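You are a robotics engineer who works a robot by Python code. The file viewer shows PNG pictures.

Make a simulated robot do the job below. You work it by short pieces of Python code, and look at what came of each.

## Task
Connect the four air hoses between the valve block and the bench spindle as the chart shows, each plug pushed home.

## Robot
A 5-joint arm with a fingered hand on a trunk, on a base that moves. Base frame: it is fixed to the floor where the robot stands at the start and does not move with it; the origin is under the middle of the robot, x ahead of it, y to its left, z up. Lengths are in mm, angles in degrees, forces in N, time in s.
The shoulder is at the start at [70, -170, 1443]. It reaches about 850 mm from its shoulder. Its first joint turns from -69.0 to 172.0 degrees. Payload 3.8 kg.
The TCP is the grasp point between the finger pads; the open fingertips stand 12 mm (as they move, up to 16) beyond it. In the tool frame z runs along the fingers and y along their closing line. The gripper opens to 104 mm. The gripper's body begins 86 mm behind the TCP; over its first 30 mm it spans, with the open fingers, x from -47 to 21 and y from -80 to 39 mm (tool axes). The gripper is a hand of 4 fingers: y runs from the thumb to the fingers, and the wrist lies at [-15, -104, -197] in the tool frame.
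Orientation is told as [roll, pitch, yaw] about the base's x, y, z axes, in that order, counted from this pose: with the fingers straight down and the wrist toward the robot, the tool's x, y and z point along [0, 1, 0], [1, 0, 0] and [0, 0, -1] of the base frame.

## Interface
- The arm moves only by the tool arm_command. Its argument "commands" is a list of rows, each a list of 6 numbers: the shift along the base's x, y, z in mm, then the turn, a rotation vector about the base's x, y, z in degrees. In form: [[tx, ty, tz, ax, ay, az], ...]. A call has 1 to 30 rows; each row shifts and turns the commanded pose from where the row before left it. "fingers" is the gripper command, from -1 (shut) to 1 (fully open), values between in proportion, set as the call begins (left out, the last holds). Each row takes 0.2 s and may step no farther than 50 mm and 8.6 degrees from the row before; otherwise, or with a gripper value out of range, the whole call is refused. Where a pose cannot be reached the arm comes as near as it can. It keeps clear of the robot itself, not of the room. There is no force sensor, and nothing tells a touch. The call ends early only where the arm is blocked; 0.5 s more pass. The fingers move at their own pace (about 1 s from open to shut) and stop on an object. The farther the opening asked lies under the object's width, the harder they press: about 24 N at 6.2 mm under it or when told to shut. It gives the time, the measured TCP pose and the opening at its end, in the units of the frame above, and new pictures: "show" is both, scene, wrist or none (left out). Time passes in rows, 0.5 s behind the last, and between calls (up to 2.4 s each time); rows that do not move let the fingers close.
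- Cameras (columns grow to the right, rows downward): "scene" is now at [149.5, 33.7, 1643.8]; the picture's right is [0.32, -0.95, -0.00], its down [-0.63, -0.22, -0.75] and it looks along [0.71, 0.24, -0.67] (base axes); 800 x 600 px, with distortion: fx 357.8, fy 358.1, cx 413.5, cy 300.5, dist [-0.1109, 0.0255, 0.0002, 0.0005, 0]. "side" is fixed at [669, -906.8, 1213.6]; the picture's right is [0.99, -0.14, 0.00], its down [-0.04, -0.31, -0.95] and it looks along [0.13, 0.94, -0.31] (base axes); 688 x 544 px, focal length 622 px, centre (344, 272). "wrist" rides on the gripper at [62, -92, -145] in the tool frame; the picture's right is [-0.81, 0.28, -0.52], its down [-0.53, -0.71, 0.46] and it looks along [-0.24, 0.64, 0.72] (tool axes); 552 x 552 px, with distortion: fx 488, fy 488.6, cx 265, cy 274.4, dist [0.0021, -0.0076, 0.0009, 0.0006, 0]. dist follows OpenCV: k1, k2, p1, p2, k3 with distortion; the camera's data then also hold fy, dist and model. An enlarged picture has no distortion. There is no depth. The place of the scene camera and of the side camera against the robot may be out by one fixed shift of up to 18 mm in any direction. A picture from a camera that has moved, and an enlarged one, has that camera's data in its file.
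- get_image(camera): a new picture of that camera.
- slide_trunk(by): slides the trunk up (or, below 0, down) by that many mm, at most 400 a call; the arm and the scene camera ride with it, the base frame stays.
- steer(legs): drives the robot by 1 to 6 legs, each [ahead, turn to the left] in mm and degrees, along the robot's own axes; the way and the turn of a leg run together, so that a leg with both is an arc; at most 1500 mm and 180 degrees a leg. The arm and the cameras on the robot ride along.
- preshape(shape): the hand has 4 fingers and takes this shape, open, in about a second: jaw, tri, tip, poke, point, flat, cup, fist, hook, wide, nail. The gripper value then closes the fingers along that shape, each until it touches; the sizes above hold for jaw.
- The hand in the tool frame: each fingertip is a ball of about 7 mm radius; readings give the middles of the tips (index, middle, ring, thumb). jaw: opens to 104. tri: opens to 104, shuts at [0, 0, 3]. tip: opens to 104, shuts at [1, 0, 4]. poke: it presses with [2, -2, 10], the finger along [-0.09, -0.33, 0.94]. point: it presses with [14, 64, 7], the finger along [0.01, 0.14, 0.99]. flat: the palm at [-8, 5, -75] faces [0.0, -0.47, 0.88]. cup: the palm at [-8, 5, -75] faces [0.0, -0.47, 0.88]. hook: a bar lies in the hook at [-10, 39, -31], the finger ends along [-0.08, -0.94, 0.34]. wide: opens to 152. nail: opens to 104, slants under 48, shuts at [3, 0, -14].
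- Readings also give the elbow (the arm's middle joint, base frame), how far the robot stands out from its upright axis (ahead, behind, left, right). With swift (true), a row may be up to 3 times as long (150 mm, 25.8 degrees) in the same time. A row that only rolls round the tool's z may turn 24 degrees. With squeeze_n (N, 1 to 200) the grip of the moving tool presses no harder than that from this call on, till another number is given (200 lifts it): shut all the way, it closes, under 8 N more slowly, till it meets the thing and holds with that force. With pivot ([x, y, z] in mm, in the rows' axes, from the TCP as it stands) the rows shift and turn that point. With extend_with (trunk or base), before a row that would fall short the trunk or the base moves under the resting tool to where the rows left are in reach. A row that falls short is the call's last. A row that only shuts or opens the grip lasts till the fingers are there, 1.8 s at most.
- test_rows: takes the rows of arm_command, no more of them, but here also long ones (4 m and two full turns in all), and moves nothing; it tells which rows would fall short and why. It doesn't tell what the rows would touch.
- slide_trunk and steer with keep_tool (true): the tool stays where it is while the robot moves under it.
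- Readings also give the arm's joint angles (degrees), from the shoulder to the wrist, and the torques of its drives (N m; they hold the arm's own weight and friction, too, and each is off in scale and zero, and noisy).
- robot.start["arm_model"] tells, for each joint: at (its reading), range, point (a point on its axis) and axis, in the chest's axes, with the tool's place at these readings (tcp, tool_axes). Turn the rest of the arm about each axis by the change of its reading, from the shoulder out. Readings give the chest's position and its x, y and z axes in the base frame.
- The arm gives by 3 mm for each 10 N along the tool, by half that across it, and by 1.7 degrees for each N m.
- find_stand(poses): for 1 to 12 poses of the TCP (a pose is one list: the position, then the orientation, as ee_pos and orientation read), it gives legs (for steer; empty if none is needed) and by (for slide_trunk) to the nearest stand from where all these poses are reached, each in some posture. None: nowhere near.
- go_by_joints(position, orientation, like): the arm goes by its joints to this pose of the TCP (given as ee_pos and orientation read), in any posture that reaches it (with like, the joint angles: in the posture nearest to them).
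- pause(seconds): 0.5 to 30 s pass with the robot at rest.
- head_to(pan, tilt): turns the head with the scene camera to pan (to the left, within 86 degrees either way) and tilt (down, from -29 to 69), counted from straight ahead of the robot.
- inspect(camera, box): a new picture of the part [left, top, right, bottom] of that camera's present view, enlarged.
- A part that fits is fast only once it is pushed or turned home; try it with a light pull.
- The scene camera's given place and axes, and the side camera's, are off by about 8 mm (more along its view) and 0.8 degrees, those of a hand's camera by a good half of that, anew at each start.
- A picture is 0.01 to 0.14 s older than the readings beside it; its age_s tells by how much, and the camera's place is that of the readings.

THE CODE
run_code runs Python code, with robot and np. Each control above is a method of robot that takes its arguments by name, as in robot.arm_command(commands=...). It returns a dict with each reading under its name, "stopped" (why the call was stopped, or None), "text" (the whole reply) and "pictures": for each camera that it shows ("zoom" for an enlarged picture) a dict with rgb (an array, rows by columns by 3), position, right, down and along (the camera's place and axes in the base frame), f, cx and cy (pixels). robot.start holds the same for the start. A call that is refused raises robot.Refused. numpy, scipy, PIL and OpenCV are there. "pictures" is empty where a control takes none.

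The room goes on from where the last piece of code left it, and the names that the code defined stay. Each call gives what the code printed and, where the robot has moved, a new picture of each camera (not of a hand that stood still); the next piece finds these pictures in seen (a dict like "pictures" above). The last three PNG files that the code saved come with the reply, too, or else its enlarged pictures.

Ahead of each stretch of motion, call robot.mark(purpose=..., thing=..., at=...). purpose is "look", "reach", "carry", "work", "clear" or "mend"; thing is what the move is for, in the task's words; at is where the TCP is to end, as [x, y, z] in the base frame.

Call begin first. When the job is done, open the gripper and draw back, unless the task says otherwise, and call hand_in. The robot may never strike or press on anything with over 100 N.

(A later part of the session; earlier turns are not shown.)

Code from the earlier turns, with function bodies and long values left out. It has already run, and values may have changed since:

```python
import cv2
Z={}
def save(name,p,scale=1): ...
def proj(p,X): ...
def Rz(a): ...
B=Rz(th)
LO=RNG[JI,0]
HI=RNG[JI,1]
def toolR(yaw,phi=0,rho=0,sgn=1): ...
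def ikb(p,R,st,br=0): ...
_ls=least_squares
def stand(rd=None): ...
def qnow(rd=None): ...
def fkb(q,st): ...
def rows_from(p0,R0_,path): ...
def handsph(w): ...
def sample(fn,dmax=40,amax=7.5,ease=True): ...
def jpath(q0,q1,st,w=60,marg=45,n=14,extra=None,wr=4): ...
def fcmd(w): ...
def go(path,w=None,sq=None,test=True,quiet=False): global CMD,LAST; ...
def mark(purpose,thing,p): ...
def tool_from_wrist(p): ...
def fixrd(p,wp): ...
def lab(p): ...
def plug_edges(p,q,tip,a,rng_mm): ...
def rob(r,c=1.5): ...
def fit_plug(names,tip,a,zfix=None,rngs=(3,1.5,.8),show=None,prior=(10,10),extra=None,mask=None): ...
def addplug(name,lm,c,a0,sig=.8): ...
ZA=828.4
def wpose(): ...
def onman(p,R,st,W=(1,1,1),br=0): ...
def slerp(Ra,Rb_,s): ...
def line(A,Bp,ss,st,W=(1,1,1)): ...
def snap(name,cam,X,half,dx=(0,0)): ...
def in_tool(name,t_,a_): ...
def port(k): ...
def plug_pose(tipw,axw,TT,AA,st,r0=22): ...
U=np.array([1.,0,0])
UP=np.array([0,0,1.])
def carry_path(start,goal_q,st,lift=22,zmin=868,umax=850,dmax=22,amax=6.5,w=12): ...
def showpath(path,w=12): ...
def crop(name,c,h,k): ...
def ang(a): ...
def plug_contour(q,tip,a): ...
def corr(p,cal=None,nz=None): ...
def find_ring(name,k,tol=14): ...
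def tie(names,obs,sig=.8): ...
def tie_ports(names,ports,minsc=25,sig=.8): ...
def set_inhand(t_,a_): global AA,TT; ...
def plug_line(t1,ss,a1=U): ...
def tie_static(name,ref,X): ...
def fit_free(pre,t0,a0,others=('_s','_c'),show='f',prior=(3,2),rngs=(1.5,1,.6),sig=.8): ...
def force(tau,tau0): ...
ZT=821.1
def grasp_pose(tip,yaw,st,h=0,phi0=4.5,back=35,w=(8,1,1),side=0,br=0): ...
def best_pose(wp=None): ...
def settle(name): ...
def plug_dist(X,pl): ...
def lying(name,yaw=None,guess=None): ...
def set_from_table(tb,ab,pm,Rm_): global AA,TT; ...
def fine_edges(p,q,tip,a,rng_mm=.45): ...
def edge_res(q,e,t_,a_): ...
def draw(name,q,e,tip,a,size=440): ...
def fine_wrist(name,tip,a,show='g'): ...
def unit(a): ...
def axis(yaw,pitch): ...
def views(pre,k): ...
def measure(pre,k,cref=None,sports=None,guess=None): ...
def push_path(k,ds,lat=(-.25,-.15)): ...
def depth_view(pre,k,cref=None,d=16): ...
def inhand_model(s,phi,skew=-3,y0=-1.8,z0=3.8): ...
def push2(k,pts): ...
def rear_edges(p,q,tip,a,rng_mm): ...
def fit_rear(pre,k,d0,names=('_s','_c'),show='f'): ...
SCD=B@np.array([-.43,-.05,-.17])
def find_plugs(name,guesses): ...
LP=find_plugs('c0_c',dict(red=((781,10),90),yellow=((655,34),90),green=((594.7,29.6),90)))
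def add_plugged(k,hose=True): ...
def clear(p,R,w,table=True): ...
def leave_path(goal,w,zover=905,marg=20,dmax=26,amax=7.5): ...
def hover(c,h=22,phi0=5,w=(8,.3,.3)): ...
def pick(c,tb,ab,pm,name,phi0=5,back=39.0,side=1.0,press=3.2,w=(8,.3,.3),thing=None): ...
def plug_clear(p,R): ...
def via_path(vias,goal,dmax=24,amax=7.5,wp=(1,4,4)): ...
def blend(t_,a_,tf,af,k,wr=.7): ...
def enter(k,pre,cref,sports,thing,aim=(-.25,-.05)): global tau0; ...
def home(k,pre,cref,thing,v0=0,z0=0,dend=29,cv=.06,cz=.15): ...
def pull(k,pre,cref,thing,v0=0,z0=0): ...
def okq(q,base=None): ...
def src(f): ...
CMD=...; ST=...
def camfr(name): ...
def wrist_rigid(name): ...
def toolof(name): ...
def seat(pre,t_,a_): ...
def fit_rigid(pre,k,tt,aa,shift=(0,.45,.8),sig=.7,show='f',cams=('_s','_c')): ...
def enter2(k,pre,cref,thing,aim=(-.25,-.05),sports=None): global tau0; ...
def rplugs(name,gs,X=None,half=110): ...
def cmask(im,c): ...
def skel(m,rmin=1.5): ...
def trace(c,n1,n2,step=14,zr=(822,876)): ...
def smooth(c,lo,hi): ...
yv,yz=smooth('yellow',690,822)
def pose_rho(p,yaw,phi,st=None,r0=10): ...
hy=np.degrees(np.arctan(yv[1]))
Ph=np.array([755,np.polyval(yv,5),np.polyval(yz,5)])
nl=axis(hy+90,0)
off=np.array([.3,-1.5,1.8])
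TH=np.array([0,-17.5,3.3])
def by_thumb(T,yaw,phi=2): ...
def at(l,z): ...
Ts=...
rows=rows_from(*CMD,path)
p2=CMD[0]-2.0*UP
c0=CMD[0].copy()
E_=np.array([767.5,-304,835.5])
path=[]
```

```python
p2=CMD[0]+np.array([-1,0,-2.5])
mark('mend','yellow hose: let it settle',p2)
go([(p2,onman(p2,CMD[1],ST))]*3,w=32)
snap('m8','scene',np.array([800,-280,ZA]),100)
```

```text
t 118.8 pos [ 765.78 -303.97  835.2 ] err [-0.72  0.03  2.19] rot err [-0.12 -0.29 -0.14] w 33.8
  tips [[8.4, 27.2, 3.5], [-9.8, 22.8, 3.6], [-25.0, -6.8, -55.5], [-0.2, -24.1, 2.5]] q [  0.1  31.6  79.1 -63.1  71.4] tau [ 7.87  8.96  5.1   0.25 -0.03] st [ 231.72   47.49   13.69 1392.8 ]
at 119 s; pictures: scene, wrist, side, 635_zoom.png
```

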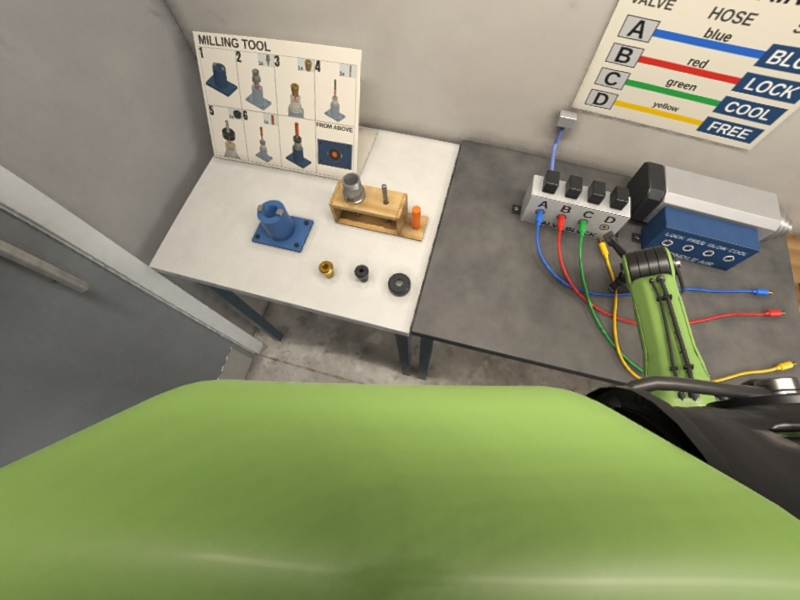

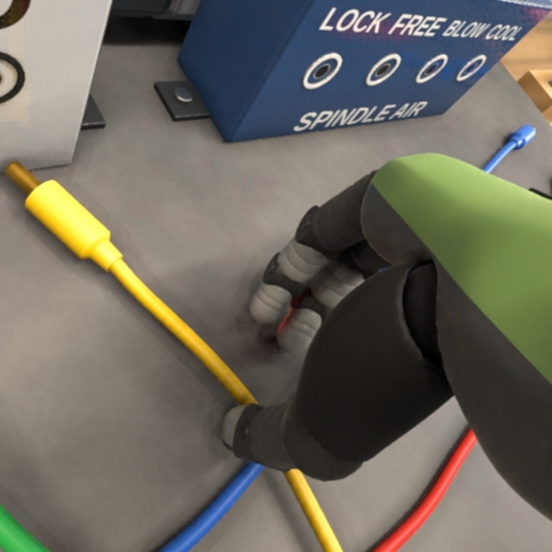

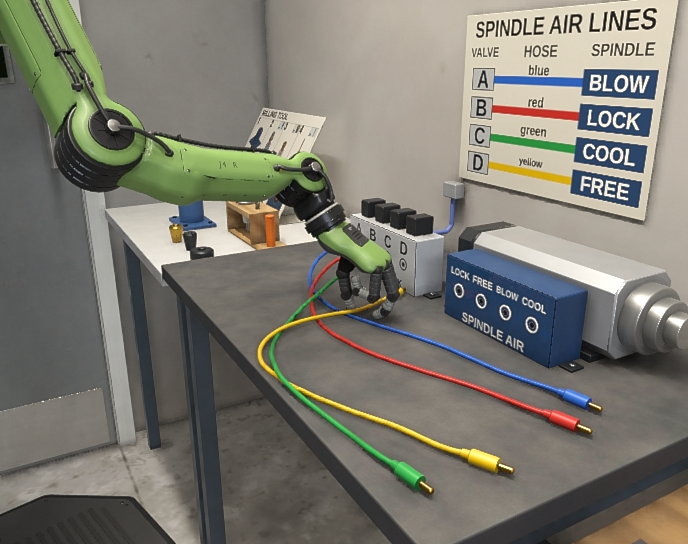

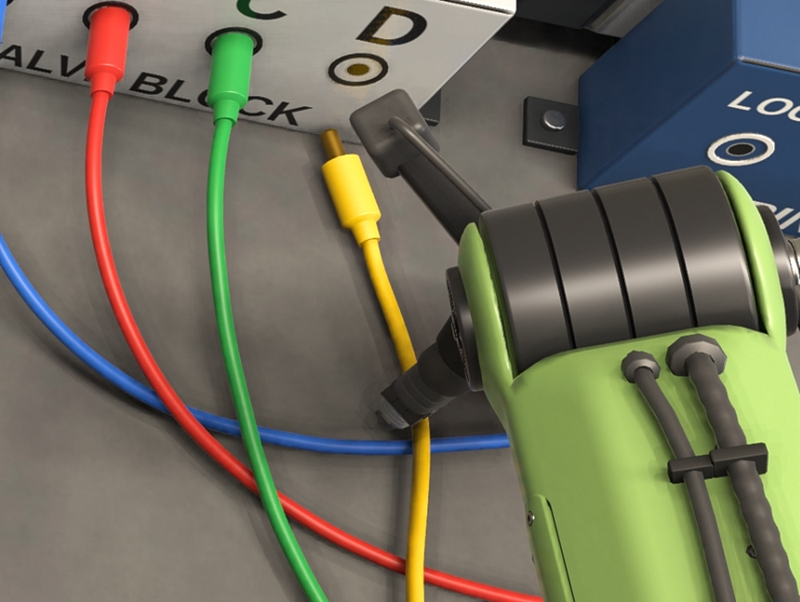

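```python
Z['m8']['dpos']=SCD
LP.update(find_plugs('m8',{'yellow':((874,-257),22)}))
snap('m9','wrist',LP['yellow'][0]-25*LP['yellow'][1],40);lying('m9',guess=LP['yellow'])
ty,ay=LP['yellow'];Gp=ty-39*ay+[0,0,4.6];print(Gp)
for fw in(0,50,100):
  for dz in(0,-80,-140,-200,-260):
    st=ST+np.r_[fw*axis(ST[2],0)[:2],0,dz]
    s_=_ls(lambda x:[ikb(Gp,toolR(x[0],6.5,0),st)[1]],[40.]);q_=ikb(Gp,toolR(s_.x[0],6.5,0),st)[0]
    r28=pose_rho(Gp,ang(ay)[0]+7,6.5,st)[1]
    try: pd_,Rd,rd_,qd=plug_pose(port('D')+[16,0,0],U,np.array([39,-3,8.3]),unit(np.array([.99,-.05,.1])),st,12)
    except Exception: rd_,qd=np.nan,None
    print(fw,dz,'yaw0',round(s_.x[0],1),'rho at skew 7:',round(r28,1),np.round(q_),'| D',round(rd_,1),None if qd is None else np.round(qd))
print(LO,HI)
```

```text
yellow [ 878.32 -252.11  828.4 ] [22.13 -0.01] {'n': [65], 'med': 0.09, 'pin': 0.23, 'body': -0.03, 'rim': -0.13, 'tip': 0.36}
plug [ 877.49 -251.61  828.4 ] [21.91 -0.01] {'n': [65], 'med': 0.1, 'pin': 0.09, 'body': -0.1, 'rim': -0.13, 'tip': 0.22}
hand [ 765.4  -304.43  835.07] off [-1.1  -0.43  2.06] | in hand: skew 16.0 at x=0 [ 0.   -7.12  6.9 ] s 125.4
[ 842.19 -266.81  833.  ]
0 0 yaw0 49.5 rho at skew 7: 9.1 [ 12.  27.  65. -51.  57.] | D 16.9 [ 29.  24.  54. -84.  97.]
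0 -80 yaw0 41.1 rho at skew 7: 5.2 [ 11.  30.  82. -71.  65.] | D 14.6 [ 29.  26.  71. -99.  96.]
0 -140 yaw0 34.3 rho at skew 7: 2.3 [ 14.  32.  90. -85.  69.] | D 13.6 [  31.   28.   78. -109.   94.]
0 -200 yaw0 28.5 rho at skew 7: -0.3 [ 18.  34.  96. -97.  71.] | D 13.2 [  35.   30.   84. -118.   92.]
0 -260 yaw0 24.6 rho at skew 7: -2.5 [  25.   35.  100. -108.   71.] | D 13.8 [  41.   31.   86. -126.   88.]
50 0 yaw0 46.6 rho at skew 7: 6.5 [  2.  29.  77. -55.  65.] | D 13.3 [ 18.  26.  71. -90. 101.]
50 -80 yaw0 35.0 rho at skew 7: 2.1 [  3.  33.  92. -76.  75.] | D 10.6 [  19.   29.   85. -105.   99.]
50 -140 yaw0 25.3 rho at skew 7: -1.4 [  7.  35.  99. -92.  81.] | D 9.1 [  22.   31.   92. -115.   97.]
50 -200 yaw0 17.0 rho at skew 7: -4.9 [  13.   37.  104. -107.   84.] | D 8.3 [  27.   33.   97. -124.   94.]
50 -260 yaw0 11.8 rho at skew 7: -8.2 [  20.   38.  107. -119.   83.] | D 8.5 [  33.   34.  100. -132.   90.]
100 0 yaw0 44.5 rho at skew 7: 4.6 [ -7.  33.  86. -57.  72.] | D 10.1 [  8.  28.  83. -94. 104.]
100 -80 yaw0 27.9 rho at skew 7: -0.3 [ -5.  36. 100. -82.  86.] | D 6.8 [  10.   31.   96. -108.  103.]
100 -140 yaw0 12.9 rho at skew 7: -4.5 [   1.   37.  106. -102.   94.] | D 4.7 [  13.   34.  103. -119.  100.]
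100 -200 yaw0 0.2 rho at skew 7: -8.9 [   9.   38.  109. -119.   99.] | D 3.3 [  18.   36.  109. -128.   97.]
100 -260 yaw0 -7.1 rho at skew 7: -13.3 [  17.   40.  111. -132.  100.] | D 2.9 [  25.   38.  112. -137.   92.]
[ -66.  -23.    2. -115. -172.] [170. 147. 144. 115. 172.]
at 119 s; pictures: f.png
```

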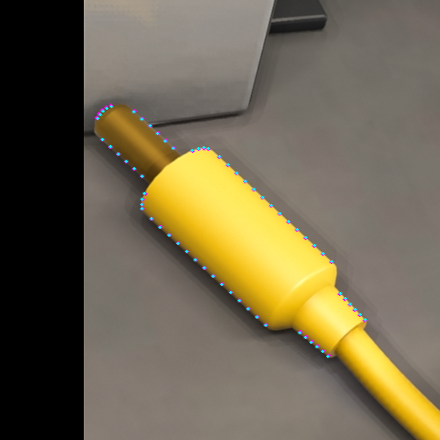

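```python
ST3=ST+np.array([0,0,0,-135.])
ty=np.array([877.9,-251.85,ZA]);ay=axis(22,0)
pg,Rg,x,q_=grasp_pose(ty,22,ST3,phi0=6.5,back=39,w=(5,.3,1.3),side=1.5);print(pg,x,q_,'clear',clear(pg,Rg,28,table=False))
ph,Rh,x,q_=grasp_pose(ty,22,ST3,phi0=6.5,back=39,w=(5,.3,1.3),side=1.5,h=20);print(ph,x,q_,'clear',clear(ph,Rh,28,table=False))
for d in(-22,-2,16,29):
    pd_,Rd,rd_,qd=plug_pose(port('D')+[d,0,0],U,np.array([39.5,-3.3,7]),unit(np.array([.99,-.05,.085])),ST3,12);print(d,rd_,qd)
off=np.array([.3,-1.,1.8])
Hn=(ph-off,onman(ph-off,Rh,ST3));goal=(Hn[0]+135*UP,Hn[1])
A=(CMD[0]+np.array([0,2,20]),onman(CMD[0]+np.array([0,2,20]),CMD[1],ST))
qa=ikb(*A,ST)[0];qg=ikb(*goal,ST)[0]
pth=line(CMD,A,[.35,1],ST)+sample(lambda s:fkb(qa+(qg-qa)*s,ST),dmax=36,amax=7.5,ease=False);pth[-1]=goal
for p_,R_ in pth: print(p_,round(clear(p_,R_,28)),ikb(p_,R_,ST)[0])
print([round(clear(Hn[0]+h*UP,Hn[1],28)) for h in(135,100,80,60,40,20,0)])
print(robot.test_rows(commands=rows_from(*CMD,pth))['text'])
```

```text
[ 841.98 -268.16  833.44] [9.3  6.54 1.42] [ 14.86  31.83  88.58 -85.89  71.14] clear 8.266239326617072
[ 841.96 -268.13  853.38] [7.73 6.53 1.17] [ 15.94  32.51  90.98 -89.91  71.83] clear 9.183371508833314
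-22 11.118554270949444 [  24.23   28.96   88.31 -113.73   96.07]
-2 12.483474308669505 [  27.93   28.33   82.56 -111.23   94.82]
16 13.785136070747106 [  31.43   27.79   76.96 -108.74   93.72]
29 14.777309061525992 [  34.09   27.4    72.6  -106.77   92.93]
[ 766.5  -303.3   840.01] 6 [  0.2   31.71  80.03 -64.36  71.19]
[ 766.5  -302.    853.01] 20 [ -0.35  32.42  83.07 -66.99  71.66]
[ 785.44 -294.82  877.49] 44 [  2.83  32.41  84.6  -71.41  71.7 ]
[ 802.45 -287.75  903.16] 48 [  6.02  32.4   86.14 -75.9   71.74]
[ 817.58 -280.76  930.  ] 36 [  9.25  32.39  87.7  -80.44  71.79]
[ 830.74 -273.87  957.89] 37 [ 12.53  32.37  89.28 -85.03  71.84]
[ 841.66 -267.13  986.58] 37 [ 15.82  32.36  90.89 -89.69  71.9 ]
[37, 25, 11, 10, 9, 9, 9]
every row is in reach
fingertips at the last pose, as now bent (base frame): [[908.0, 49.0, 985.0], [894.0, 38.0, 983.0], [857.0, 38.0, 1041.0], [863.0, 74.0, 986.0]]
at 119 s; pictures: scene, wrist, side
```

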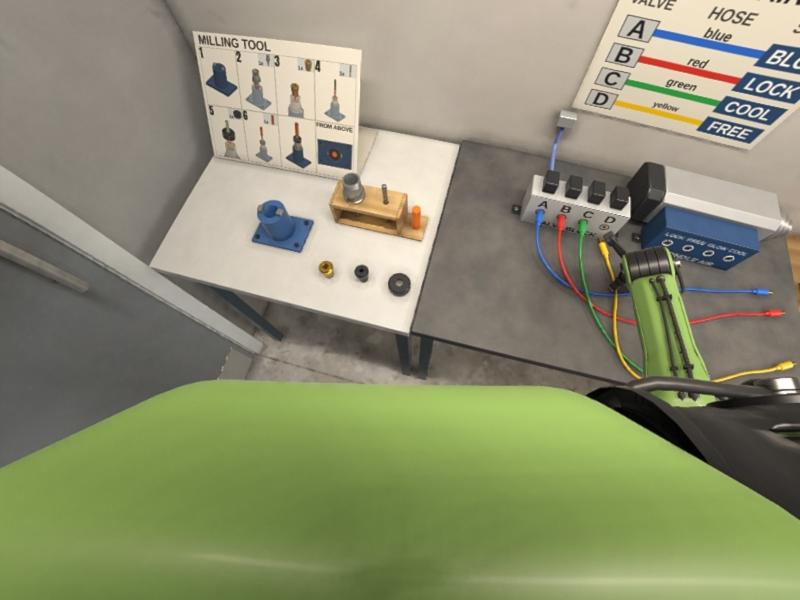

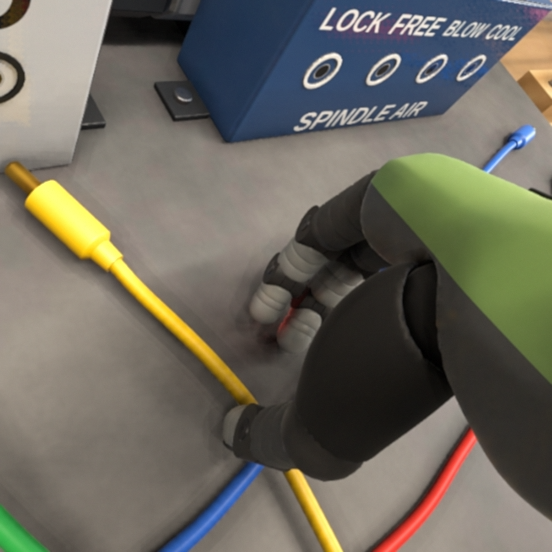

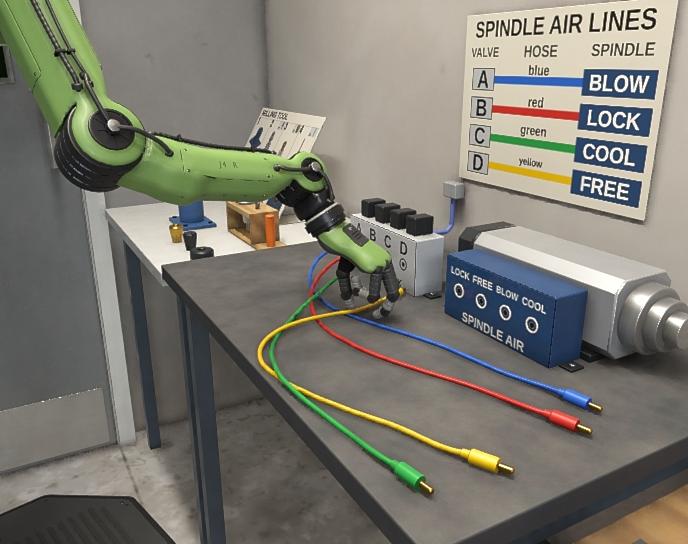

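```python
DZ=120.;ST3=ST+np.array([0,0,0,-DZ])
ph,Rh,x,q_=grasp_pose(ty,22,ST3,phi0=6.5,back=50,w=(5,.3,1.3),side=1.5,h=22);print(ph,x,q_,'clear',clear(ph,Rh,28,table=False))
Hn=(ph-off,onman(ph-off,Rh,ST3));goal=(Hn[0]+DZ*UP,Hn[1]);qg=ikb(*goal,ST)[0]
pth=line(CMD,A,[.35,1],ST)+sample(lambda s:fkb(qa+(qg-qa)*s,ST),dmax=36,amax=7.5,ease=False);pth[-1]=goal
print([round(clear(Hn[0]+h*UP,Hn[1],28)) for h in(120,100,80,60,40,20,0)])
mark('mend','yellow hose plug: reach for it again',ph)
go(pth,quiet=True)
r=robot.slide_trunk(by=-DZ);LAST=r;print(r['stopped'],r['elbow'],r['stands out'] if 'stands out' in r else '')
ST=ST3.copy();CMD=Hn;print('stand',stand(),'best',best_pose()[0]-CMD[0])
snap('y4','wrist',ty-22*ay,42)
tb2,ab,pm,Rm_=lying('y4',guess=(ty,ay))
```

```text
[ 831.76 -272.24  855.37] [6.92 6.53 1.12] [ 13.52  32.83  91.43 -88.75  73.8 ] clear 19.801414103487495
[40, 33, 22, 21, 19, 19, 19]
None [536.3, -65.4, 1002.6] [538.0, 272.0, 309.0, 518.0]
stand [ 230.37   46.52   13.69 1273.5 ] best [ 0.91 -1.81  3.14]
plug [ 879.48 -250.79  828.4 ] [ 1.94 -0.01] {'n': [67], 'med': 0.11, 'pin': 0.09, 'body': -0.12, 'rim': -0.08, 'tip': 0.14}
hand [ 832.37 -273.06  856.71] off [ 0.91 -1.81  3.14] | in hand: skew 26.9 at x=0 [  0.   -20.99  28.83] s 54.5
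at 122 s; pictures: scene, wrist, side, f.png
```

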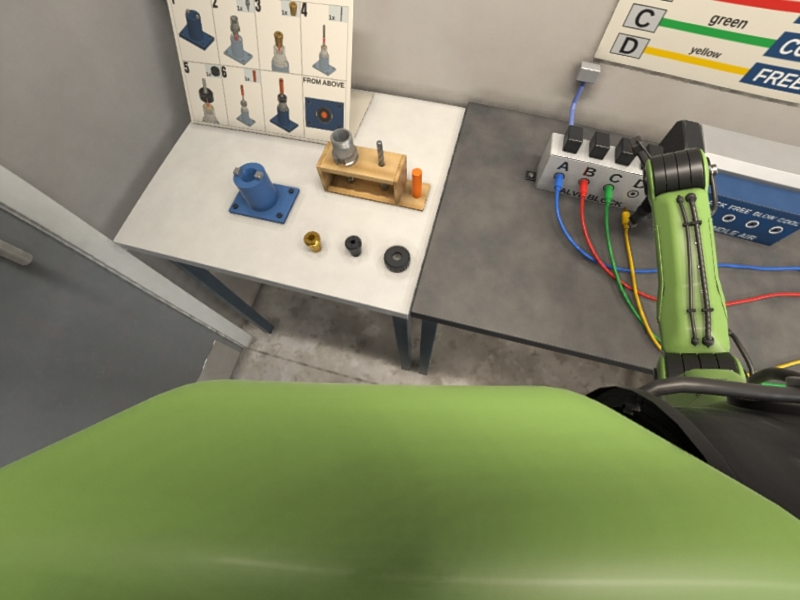

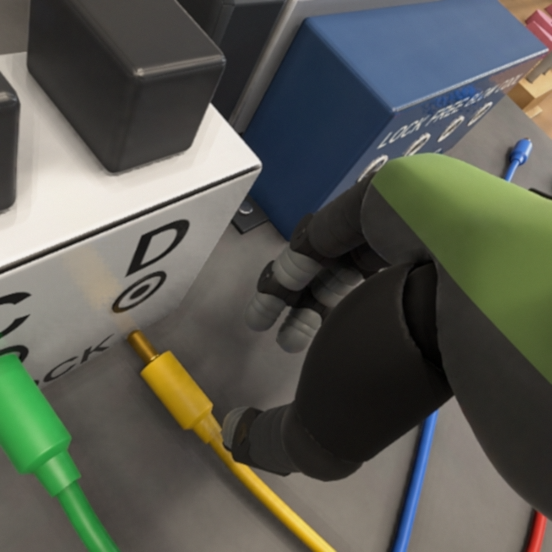

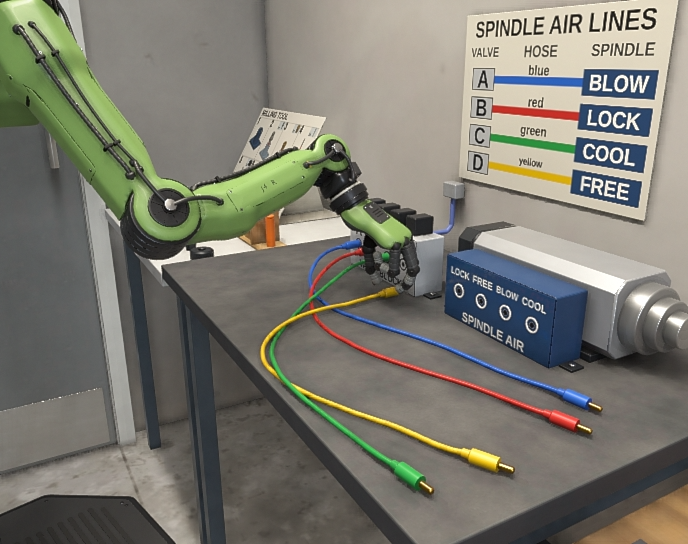

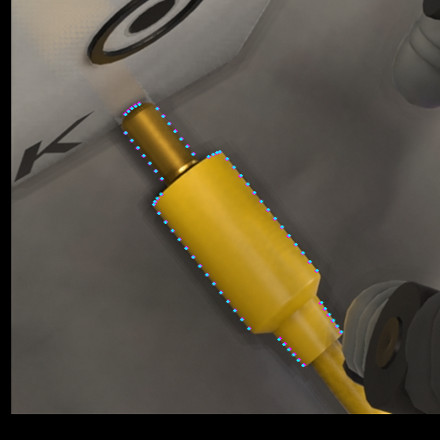

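```python
off=np.array([.7,-1.7,2.8])
ty=np.array([879.0,-251.0,ZA]);ay=axis(2,0)
pg,Rg,x,q_=grasp_pose(ty,2,ST,phi0=6.5,back=38.3,w=(1,.3,3),side=1.0);print(pg,x,q_,'clear',clear(pg,Rg,28,table=False))
Rg2,r2=pose_rho(pg,9,6.5);print(r2)
def tips_of(p_,R_,w):
    y=w/2+7.3;return np.array([p_+R_@np.array(f) for f in([9,y,4.1],[-9,y,4.1],[0,-y,3.3])])
pg=pg.copy();pg[2]+=ZT+6.9-tips_of(pg,Rg2,14)[:,2].min();Rg2=pose_rho(pg,9,6.5)[0];print(pg,tips_of(pg,Rg2,28),tips_of(pg,Rg2,14),clear(pg,Rg2,28,table=False))
p1=pg-off+[0,0,1.3];G=(p1,onman(p1,Rg2,ST))
path=[]
for s,sz in[(.35,.03),(.7,.15),(.95,.45),(1,.8),(1,1)]:
    p_=CMD[0]+(p1-CMD[0])*np.array([s,s,sz]);path.append((p_,onman(p_,slerp(CMD[1],G[1],s),ST)))
for p_,R_ in path: print(np.round(tips_of(p_+off,R_,28),1).tolist(),round(clear(p_+off,R_,28,table=False)))
print([round(np.linalg.norm(r_[3:]),1) for r_ in rows_from(*CMD,path)])
```

```text
[ 840.36 -254.13  835.86] [ 0.24  6.52 11.84] [ 23.61  27.78  77.87 -98.75  93.52] clear 19.474546065992513
10.48062351316796
[ 840.36 -254.13  835.61] [[ 852.84 -272.79  828.73]
 [ 835.12 -275.22  826.72]
 [ 837.36 -232.79  836.26]] [[ 851.76 -265.99  830.  ]
 [ 834.04 -268.43  828.  ]
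 [ 838.43 -239.59  834.99]] 16.004922286887798
[[851.7, -282.3, 851.1], [835.0, -288.8, 848.9], [827.3, -246.3, 854.2]] 18
[[852.4, -277.3, 847.6], [835.0, -281.7, 845.5], [832.7, -238.9, 853.1]] 17
[[852.8, -273.6, 840.9], [835.1, -276.3, 838.9], [836.6, -233.8, 848.1]] 16
[[852.8, -272.8, 833.9], [835.1, -275.2, 831.9], [837.4, -232.8, 841.5]] 16
[[852.8, -272.8, 830.0], [835.1, -275.2, 828.0], [837.3, -232.8, 837.6]] 16
[np.float64(7.7), np.float64(7.7), np.float64(5.5), np.float64(1.1), np.float64(0.1)]
at 122 s; pictures: none, as the robot has not moved
```

```python
mark('mend','yellow hose plug: grip it again',pg)
go(path,quiet=True)
p2=p1-2.6*UP
go([(p2,onman(p2,Rg2,ST))]*4,w=0,sq=5)
snap('y5','wrist',CMD[0]+CMD[1]@np.array([16,0,6]),38)
pm,Rm_=best_pose()
tb,ab,pm,Rm_=lying('y5',guess=(pm+Rm_@np.array([38,0,10]),axis(5,0)))
```

```text
t 124.9 pos [ 839.54 -254.77  833.9 ] err [-0.12 -2.35  2.39] rot err [-0.17 -0.17 -0.08] w 8.3
  tips [[9.7, 10.4, 4.8], [-8.7, 8.0, 4.5], [-25.0, -6.8, -55.5], [0.6, -17.5, 3.1]] q [ 21.8  28.2  80.1 -96.2  88.1] tau [11.88  6.83  4.91  0.25 -0.01] st [ 230.33   46.42   13.69 1273.5 ]
plug [ 879.06 -244.72  828.4 ] [6.9 0. ] {'n': [53], 'med': 0.1, 'pin': 0.15, 'body': -0.04, 'rim': -0.11, 'tip': 0.27}
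hand [ 839.66 -254.71  833.66] off [ 0.   -2.28  2.16] | in hand: skew 2.1 at x=0 [ 0.   -4.13  6.16] s 39.8
at 125 s; pictures: scene, wrist, side, f.png
```

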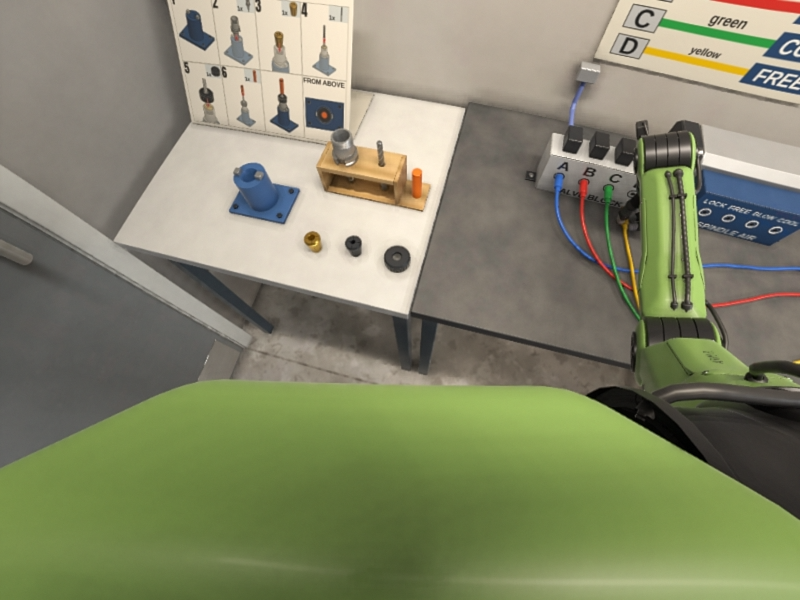

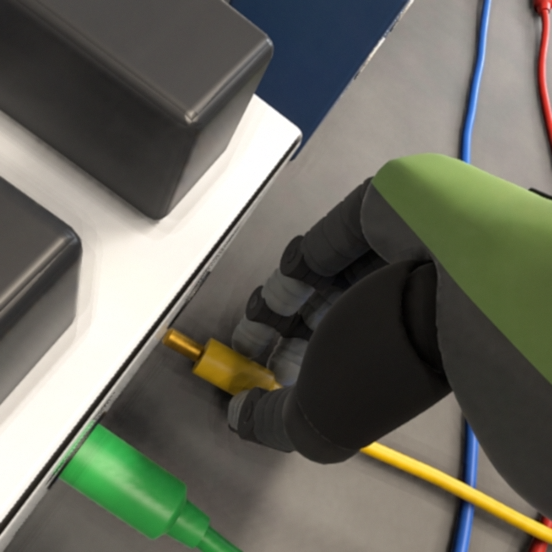

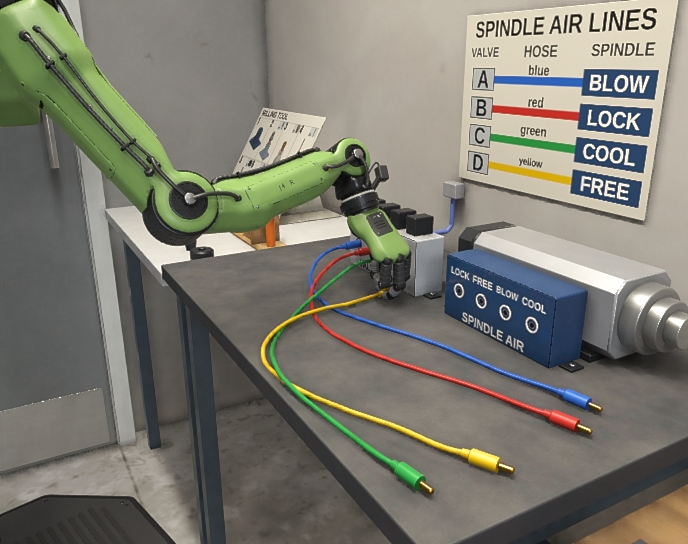

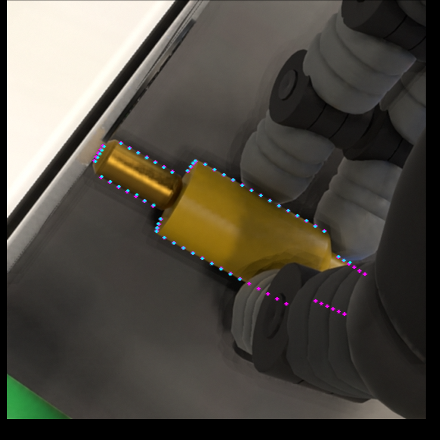

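```python
off=np.array([.2,-2.0,0]);path=[]
for psi,zc in[(13,831.0),(19,830.0),(25.5,829.0),(32,828.1),(37,827.5),(37,827.5)]:
    a=axis(psi-1,0);tipp=np.array([879.3-2.5*np.sin(np.radians(psi)),-245,0]);p_=tipp-38.0*a+3.2*axis(psi-90,0)-off;p_[2]=zc
    R_,r_=pose_rho(p_,psi,6.5);path.append((p_,R_));print(p_,round(r_,1),round(clear(p_+[0,-2,4],R_,12,table=False)))
mark('mend','yellow hose plug: seat it level in the fingers',path[-1][0])
go(path,sq=3,w=0)
snap('y6','wrist',CMD[0]+CMD[1]@np.array([16,0,9]),38)
pm,Rm_=best_pose()
tb,ab,pm,Rm_=lying('y6',guess=(pm+Rm_@np.array([38,-3,8]),axis(36,0)))
```

```text
[ 842.09 -254.02  831.  ] 9.8 12
[ 843.19 -257.77  830.  ] 7.9 9
[ 844.82 -261.65  829.  ] 5.5 5
[ 846.9  -265.29  828.1 ] 2.7 2
[ 848.78 -267.89  827.5 ] 0.2 0
[ 848.78 -267.89  827.5 ] 0.2 0
t 126.6 pos [ 849.02 -266.46  832.5 ] err [0.24 1.43 5.  ] rot err [ 0.01 -0.24 -0.1 ] w 7.8
  tips [[8.7, 8.1, 3.7], [-8.2, 7.5, 3.1], [-24.5, -5.8, -61.2], [-0.3, -17.5, 2.6]] q [ 13.9  31.3  86.  -79.   67.1] tau [ 8.39  8.61  3.54  0.35 -0.07] st [ 228.93   49.13   13.7  1273.5 ]
plug [ 877.35 -237.96  828.4 ] [37.99 -0.  ] {'n': [45], 'med': 0.05, 'pin': 0.06, 'body': -0.02, 'rim': 0.48, 'tip': -0.06}
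hand [ 849.01 -266.41  831.8 ] off [0.23 1.48 4.3 ] | in hand: skew -1.0 at x=0 [ 0.   -4.99  3.43] s 39.4
at 127 s; pictures: scene, wrist, side, f.png
```

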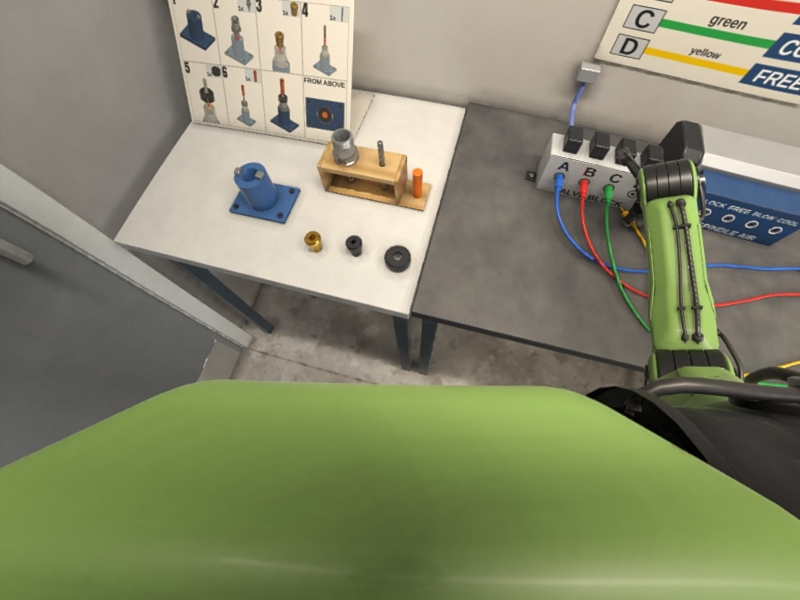

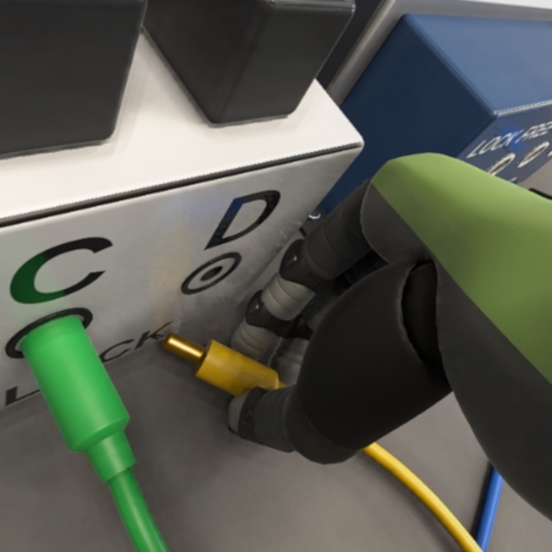

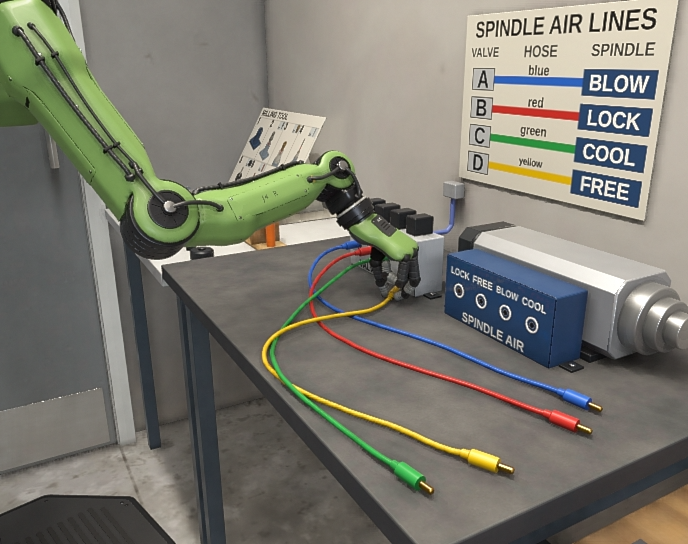

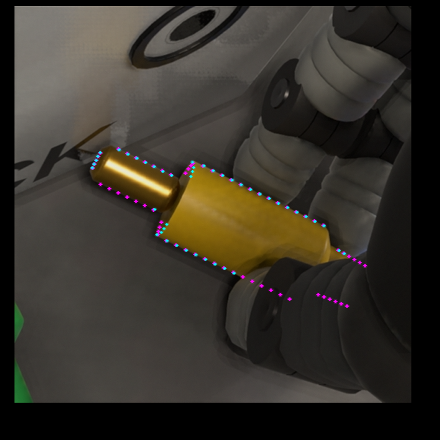

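```python
TT=np.array([39.8,-3.8,7.6]);AA=unit(np.array([.99,-.05,.095]))
OFF=np.array([.3,-1.5,2.6])
pp,Rp,rho,qp=plug_pose(port('D')-14*U-OFF,U,TT,AA,ST,12);print(pp,rho,qp)
c0=CMD[0].copy();path=[CMD]
for s,su,sz in[(.03,.15,.14),(.2,.42,.3),(.4,.66,.52),(.6,.84,.72),(.8,.96,.9),(.95,1,.98),(1,1,1)]:
    p_=c0+(pp-c0)*np.array([su,s,sz]);path.append((p_,onman(p_,slerp(CMD[1],Rp,s),ST)))
path[-1]=(pp,Rp)
for p_,R_ in path: print(p_,round(clear(p_+OFF,R_,12,table=False)),'tip',p_+OFF+R_@TT,ang(R_@AA),ikb(p_,R_,ST)[0])
print([round(np.linalg.norm(r_[3:]),1) for r_ in rows_from(*CMD,path)])
```

```text
[ 823.79 -244.26  871.5 ] 11.917733913911745 [  24.25   28.12   84.87 -109.84   96.79]
[ 848.78 -267.89  827.5 ] 0 tip [ 879.05 -242.03  827.07] [39.87  1.03] [ 13.83  31.16  85.31 -78.4   66.92]
[ 845.03 -267.18  833.66] 2 tip [ 875.89 -241.98  833.23] [38.61  1.02] [ 13.63  31.42  86.95 -80.59  68.07]
[ 838.28 -263.16  840.7 ] 10 tip [ 871.96 -241.52  840.76] [31.99  1.61] [ 14.79  31.03  87.99 -86.52  73.26]
[ 832.28 -258.44  850.38] 18 tip [ 868.78 -241.47  850.69] [24.06  1.83] [ 16.71  30.48  88.58 -93.37  79.15]
[ 827.79 -253.71  859.18] 26 tip [ 866.44 -241.82  859.42] [16.05  1.6 ] [ 18.98  29.81  88.31 -99.65  84.99]
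[ 824.79 -248.99  867.1 ] 31 tip [ 864.89 -242.46  866.98] [8.01 0.96] [  21.53   29.05   87.2  -105.32   90.83]
[ 823.79 -245.44  870.62] 28 tip [ 864.48 -243.05  870.07] [2.   0.27] [  23.54   28.36   85.57 -108.81   95.29]
[ 823.79 -244.26  871.5 ] 27 tip [ 864.57 -243.25  870.78] [0. 0.] [  24.25   28.12   84.87 -109.84   96.79]
[np.float64(0.0), np.float64(1.3), np.float64(7.0), np.float64(8.3), np.float64(8.3), np.float64(8.3), np.float64(6.2), np.float64(2.1)]
at 127 s; pictures: none, as the robot has not moved
```

```python
mark('carry','yellow hose plug to port D',pp)
go(path,sq=8,w=0)
views('d2','D')
t_,a_,tf,af=measure('d2','D',sports=None)
snap('d2x_w6','wrist',CMD[0]+CMD[1]@TT-15*U,16);Z['d2x_w6']['dpos']=Z['d2_w6']['dpos']
t2_,a2_=fine_wrist('d2x_w6',tf,af,show=None);print('later',B.T@t2_-port('D'),ang(B.T@a2_))
```

```text
t 128.7 pos [ 824.29 -246.29  873.8 ] err [ 0.5  -2.03  2.3 ] rot err [-0.13  0.08 -0.44] w 7.8
  tips [[8.8, 8.7, 4.6], [-8.2, 7.5, 3.1], [-25.1, -3.5, -65.0], [0.0, -16.6, 3.2]] q [  24.4   28.4   84.9 -110.2   97.1] tau [12.74  6.98  5.17  0.   -0.05] st [ 230.13   46.18   13.69 1273.8 ]
  n [53, 21, 20] wrist shift [-0.02  0.1   0.67] sd [0.1  0.13 0.11 0.14 0.16]
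three views [-15.01  -0.55  -0.61] [-1.99  0.62]
  fine n 96 med 0.011 sd [0.02 0.11 0.3  0.07 0.12]
rim fit     [-14.79  -0.4    0.03] [-2.18  0.4 ]
in hand [39.44 -4.08  7.65] [ 1.   -0.03  0.08] at x=0 [ 0.   -3.05  4.54]
  fine n 96 med 0.012 sd [0.02 0.11 0.3  0.07 0.12]
later [-14.8   -0.41  -0.  ] [-2.18  0.4 ]
at 129 s; pictures: scene, wrist, side, f.png, g.png
```

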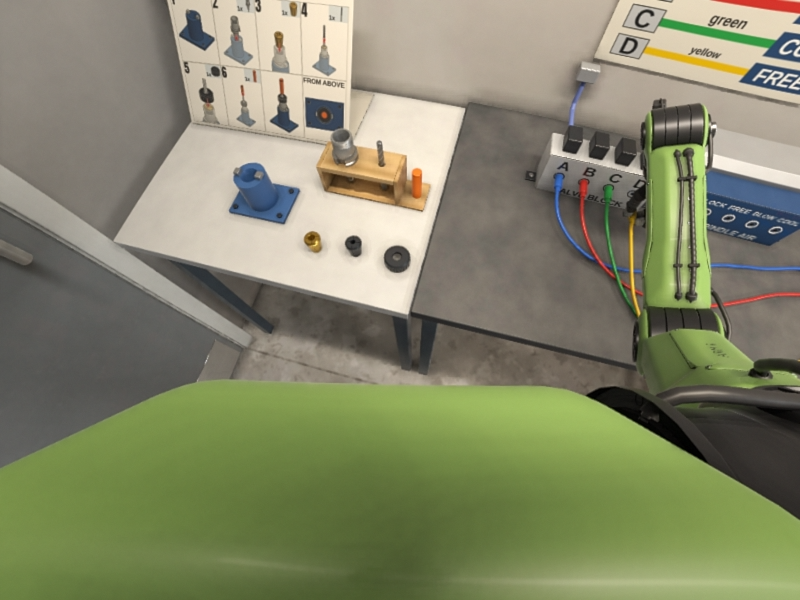

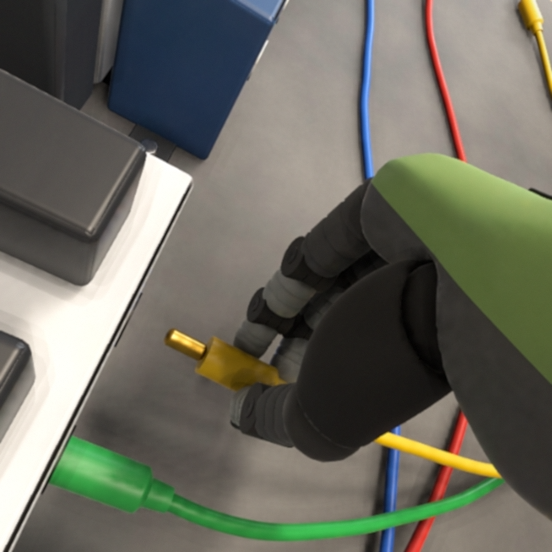

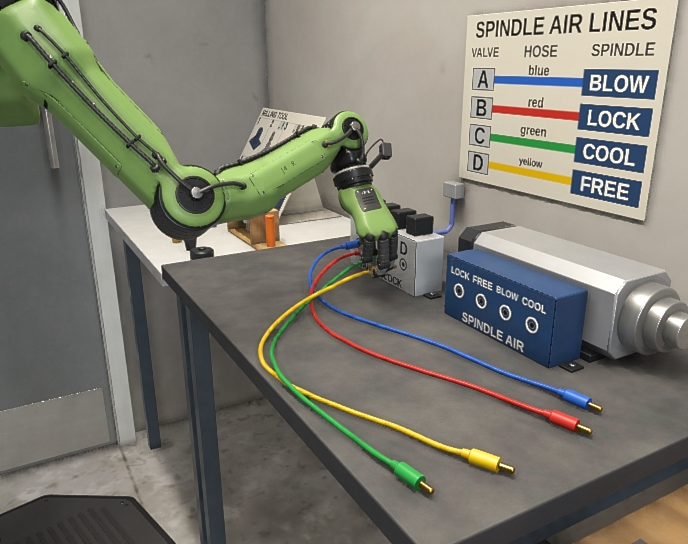

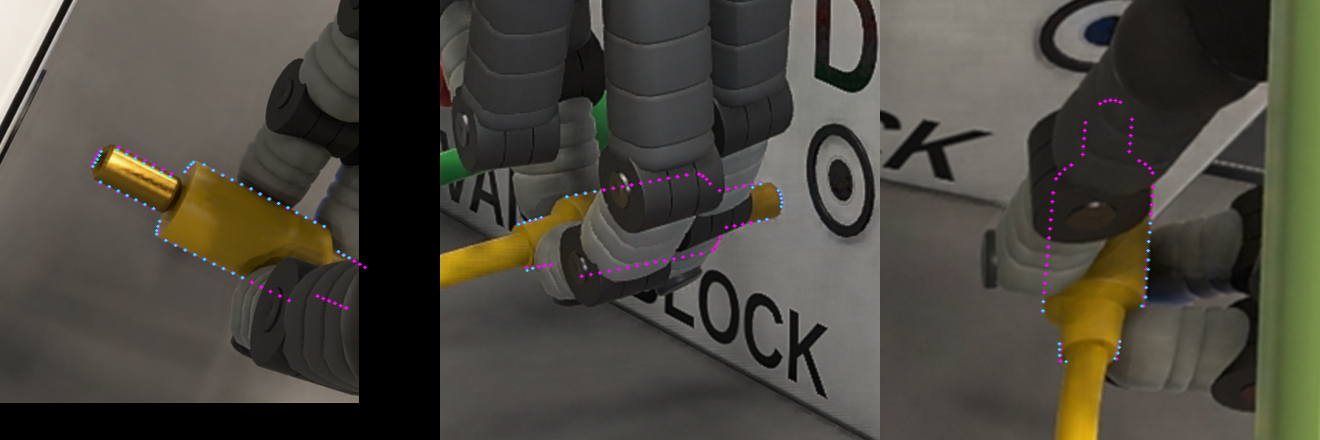

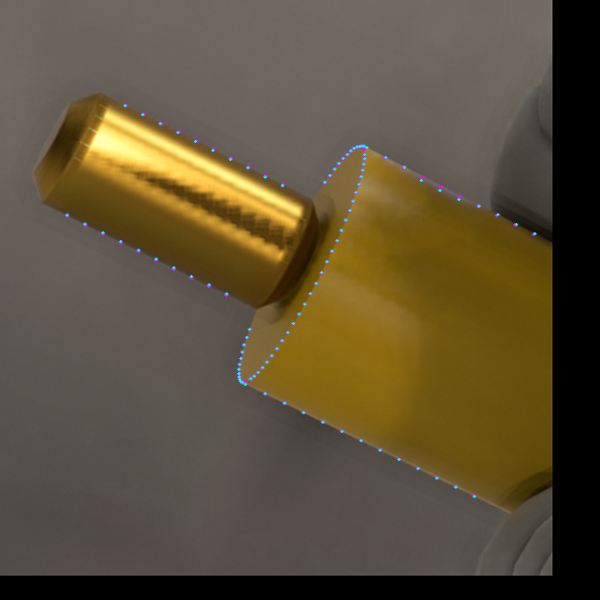

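```python
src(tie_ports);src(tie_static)
print(Z['d2_c'].get('dpos'))
save('d',np.hstack([Z['d2_c']['rgb'][::1,100:700],Z['d1_c']['rgb'][::1,100:700]]))
```

```text
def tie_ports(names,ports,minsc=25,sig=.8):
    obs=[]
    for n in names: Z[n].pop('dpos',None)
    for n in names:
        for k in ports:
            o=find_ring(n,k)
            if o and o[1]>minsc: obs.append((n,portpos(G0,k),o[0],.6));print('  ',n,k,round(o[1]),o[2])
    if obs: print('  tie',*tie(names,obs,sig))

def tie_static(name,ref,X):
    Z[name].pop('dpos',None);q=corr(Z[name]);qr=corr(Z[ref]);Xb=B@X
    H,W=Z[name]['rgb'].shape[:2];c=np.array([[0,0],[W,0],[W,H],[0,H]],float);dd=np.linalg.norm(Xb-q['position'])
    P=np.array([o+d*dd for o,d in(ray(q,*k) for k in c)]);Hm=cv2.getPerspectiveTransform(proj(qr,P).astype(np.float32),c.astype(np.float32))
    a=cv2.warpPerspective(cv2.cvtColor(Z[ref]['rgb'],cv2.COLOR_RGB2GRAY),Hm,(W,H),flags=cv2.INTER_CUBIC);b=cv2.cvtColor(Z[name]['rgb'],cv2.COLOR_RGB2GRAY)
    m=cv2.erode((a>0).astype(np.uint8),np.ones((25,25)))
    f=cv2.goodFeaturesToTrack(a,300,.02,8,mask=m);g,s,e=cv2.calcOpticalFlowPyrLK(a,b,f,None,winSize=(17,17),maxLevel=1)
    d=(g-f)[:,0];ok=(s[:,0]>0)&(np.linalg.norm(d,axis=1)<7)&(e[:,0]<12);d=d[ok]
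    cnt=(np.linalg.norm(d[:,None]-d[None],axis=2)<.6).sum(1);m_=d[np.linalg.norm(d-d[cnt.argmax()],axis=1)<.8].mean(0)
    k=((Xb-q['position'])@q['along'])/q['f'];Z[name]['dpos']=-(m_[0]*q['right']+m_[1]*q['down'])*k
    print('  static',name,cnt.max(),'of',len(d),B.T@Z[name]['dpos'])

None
at 129 s; pictures: d.png
```

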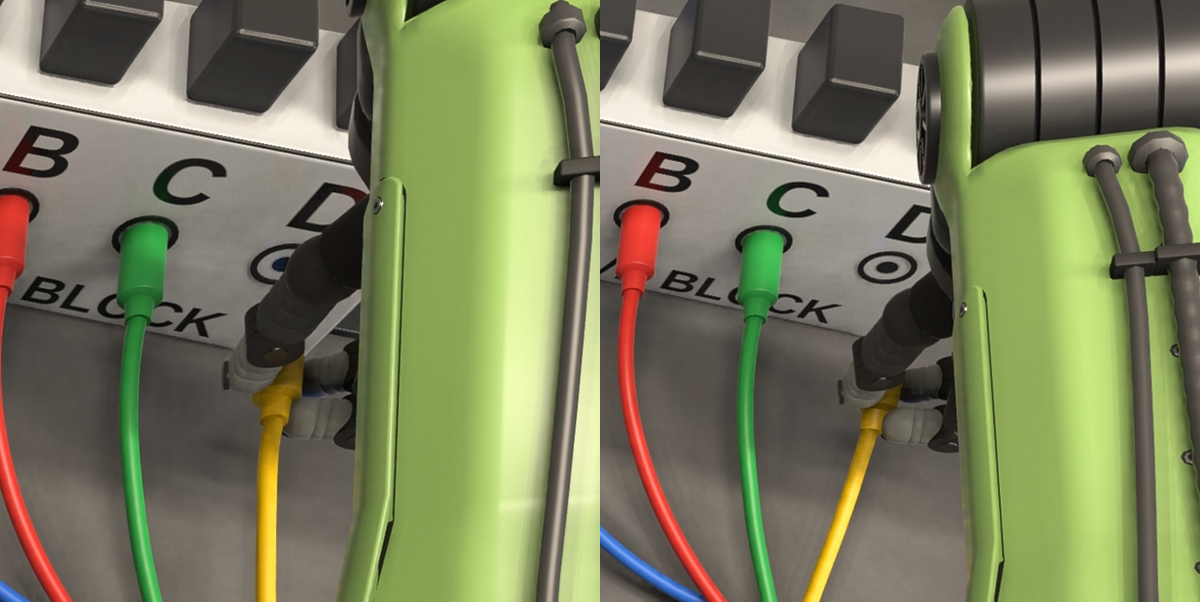

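```python
def rect(name,v0,v1,uf=879.2,res=.25):
    vs=np.arange(v1,v0,-res);zs=np.arange(918,824,-res);VV,ZZ=np.meshgrid(vs,zs);X=np.stack([np.full(VV.size,uf),VV.ravel(),ZZ.ravel()],1)@B.T
    uv=proj(corr(Z[name]),X).reshape(*VV.shape,2).astype(np.float32)
    return cv2.remap(cv2.cvtColor(Z[name]['rgb'],cv2.COLOR_RGB2GRAY),uv[...,0],uv[...,1],cv2.INTER_CUBIC)
def tie_plane(name,ref,k,lo=-35,hi=80,res=.25):
    X=port(k);Z[name]['dpos']=np.zeros(3)
    for it in range(2):
        a=rect(ref,X[1]+lo,X[1]+hi);b=rect(name,X[1]+lo,X[1]+hi);m=cv2.erode(((a>0)&(b>0)).astype(np.uint8),np.ones((15,15)))
        f=cv2.goodFeaturesToTrack(a,300,.03,8,mask=m);g,s,e=cv2.calcOpticalFlowPyrLK(a,b,f,None,winSize=(23,23),maxLevel=2)
        d=(g-f)[:,0];ok=(s[:,0]>0)&(np.linalg.norm(d,axis=1)<16)&(e[:,0]<14);d=d[ok]
        cnt=(np.linalg.norm(d[:,None]-d[None],axis=2)<.9).sum(1);m_=d[np.linalg.norm(d-d[cnt.argmax()],axis=1)<1.1].mean(0)
        sh=B@np.array([0,-m_[0]*res,-m_[1]*res]);r_=unit(B@X-corr(Z[name])['position']);Z[name]['dpos']=Z[name]['dpos']-(sh-r_*(sh@r_))
    print('  plane',name,cnt.max(),'of',len(d),B.T@Z[name]['dpos'],'left',m_)
tie_plane('d2_c','d1_c','D')
tie_ports(['d2_s'],'D',minsc=60)
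Z['d2_w']['dpos']=Z['d2_w']['dpos0'].copy()
t_,a_=fit_free('d2',t_,a_,prior=(3,3),rngs=(2,1.2,.8,.6),sig=.6);print('three views',B.T@t_-port('D'),ang(B.T@a_))
Z['d2_w6']['dpos']=Z['d2_w']['dpos'].copy();tf,af=fine_wrist('d2_w6',t_,a_);print('rim',B.T@tf-port('D'),ang(B.T@af))
tu,au=blend(t_,a_,tf,af,'D');SEAT=seat('d2',tu,au);print(SEAT)
fit_rigid('d2','D',*SEAT,shift=B.T@(Z['d2_w']['dpos']-Z['d2_w']['dpos0']),show=None);
```

```text
plane d2_c 53 of 69 [-0.96 -0.63 -0.57] left [-0.34  0.21]
   d2_s D 101 [0.49 2.24]
  tie [-0.02  0.24  0.58] [-0.  -0.2]
  n [52, 20, 19] wrist shift [-0.2  -0.22  0.84] sd [0.1  0.13 0.13 0.15 0.17]
three views [-15.19  -0.85  -0.37] [-1.99  0.65]
  fine n 96 med 0.011 sd [0.02 0.11 0.3  0.07 0.12]
rim [-14.97  -0.72   0.2 ] [-2.18  0.4 ]
used [-15.19  -0.95  -0.49] [-2.12  0.47]
(array([39.44, -3.99,  7.7 ]), array([ 1.  , -0.02,  0.08]))
  by the hand [-15.19  -0.95  -0.49] [-2.12  0.47]
  rigid fit   [-14.53  -0.58  -0.56] [-1.67  0.25] x [ 0.65  0.05  0.08 -0.45 -0.22] n [31, 29] sd [0.1  0.07 0.07 0.24 0.19]
at 129 s; pictures: f.png, g.png
```

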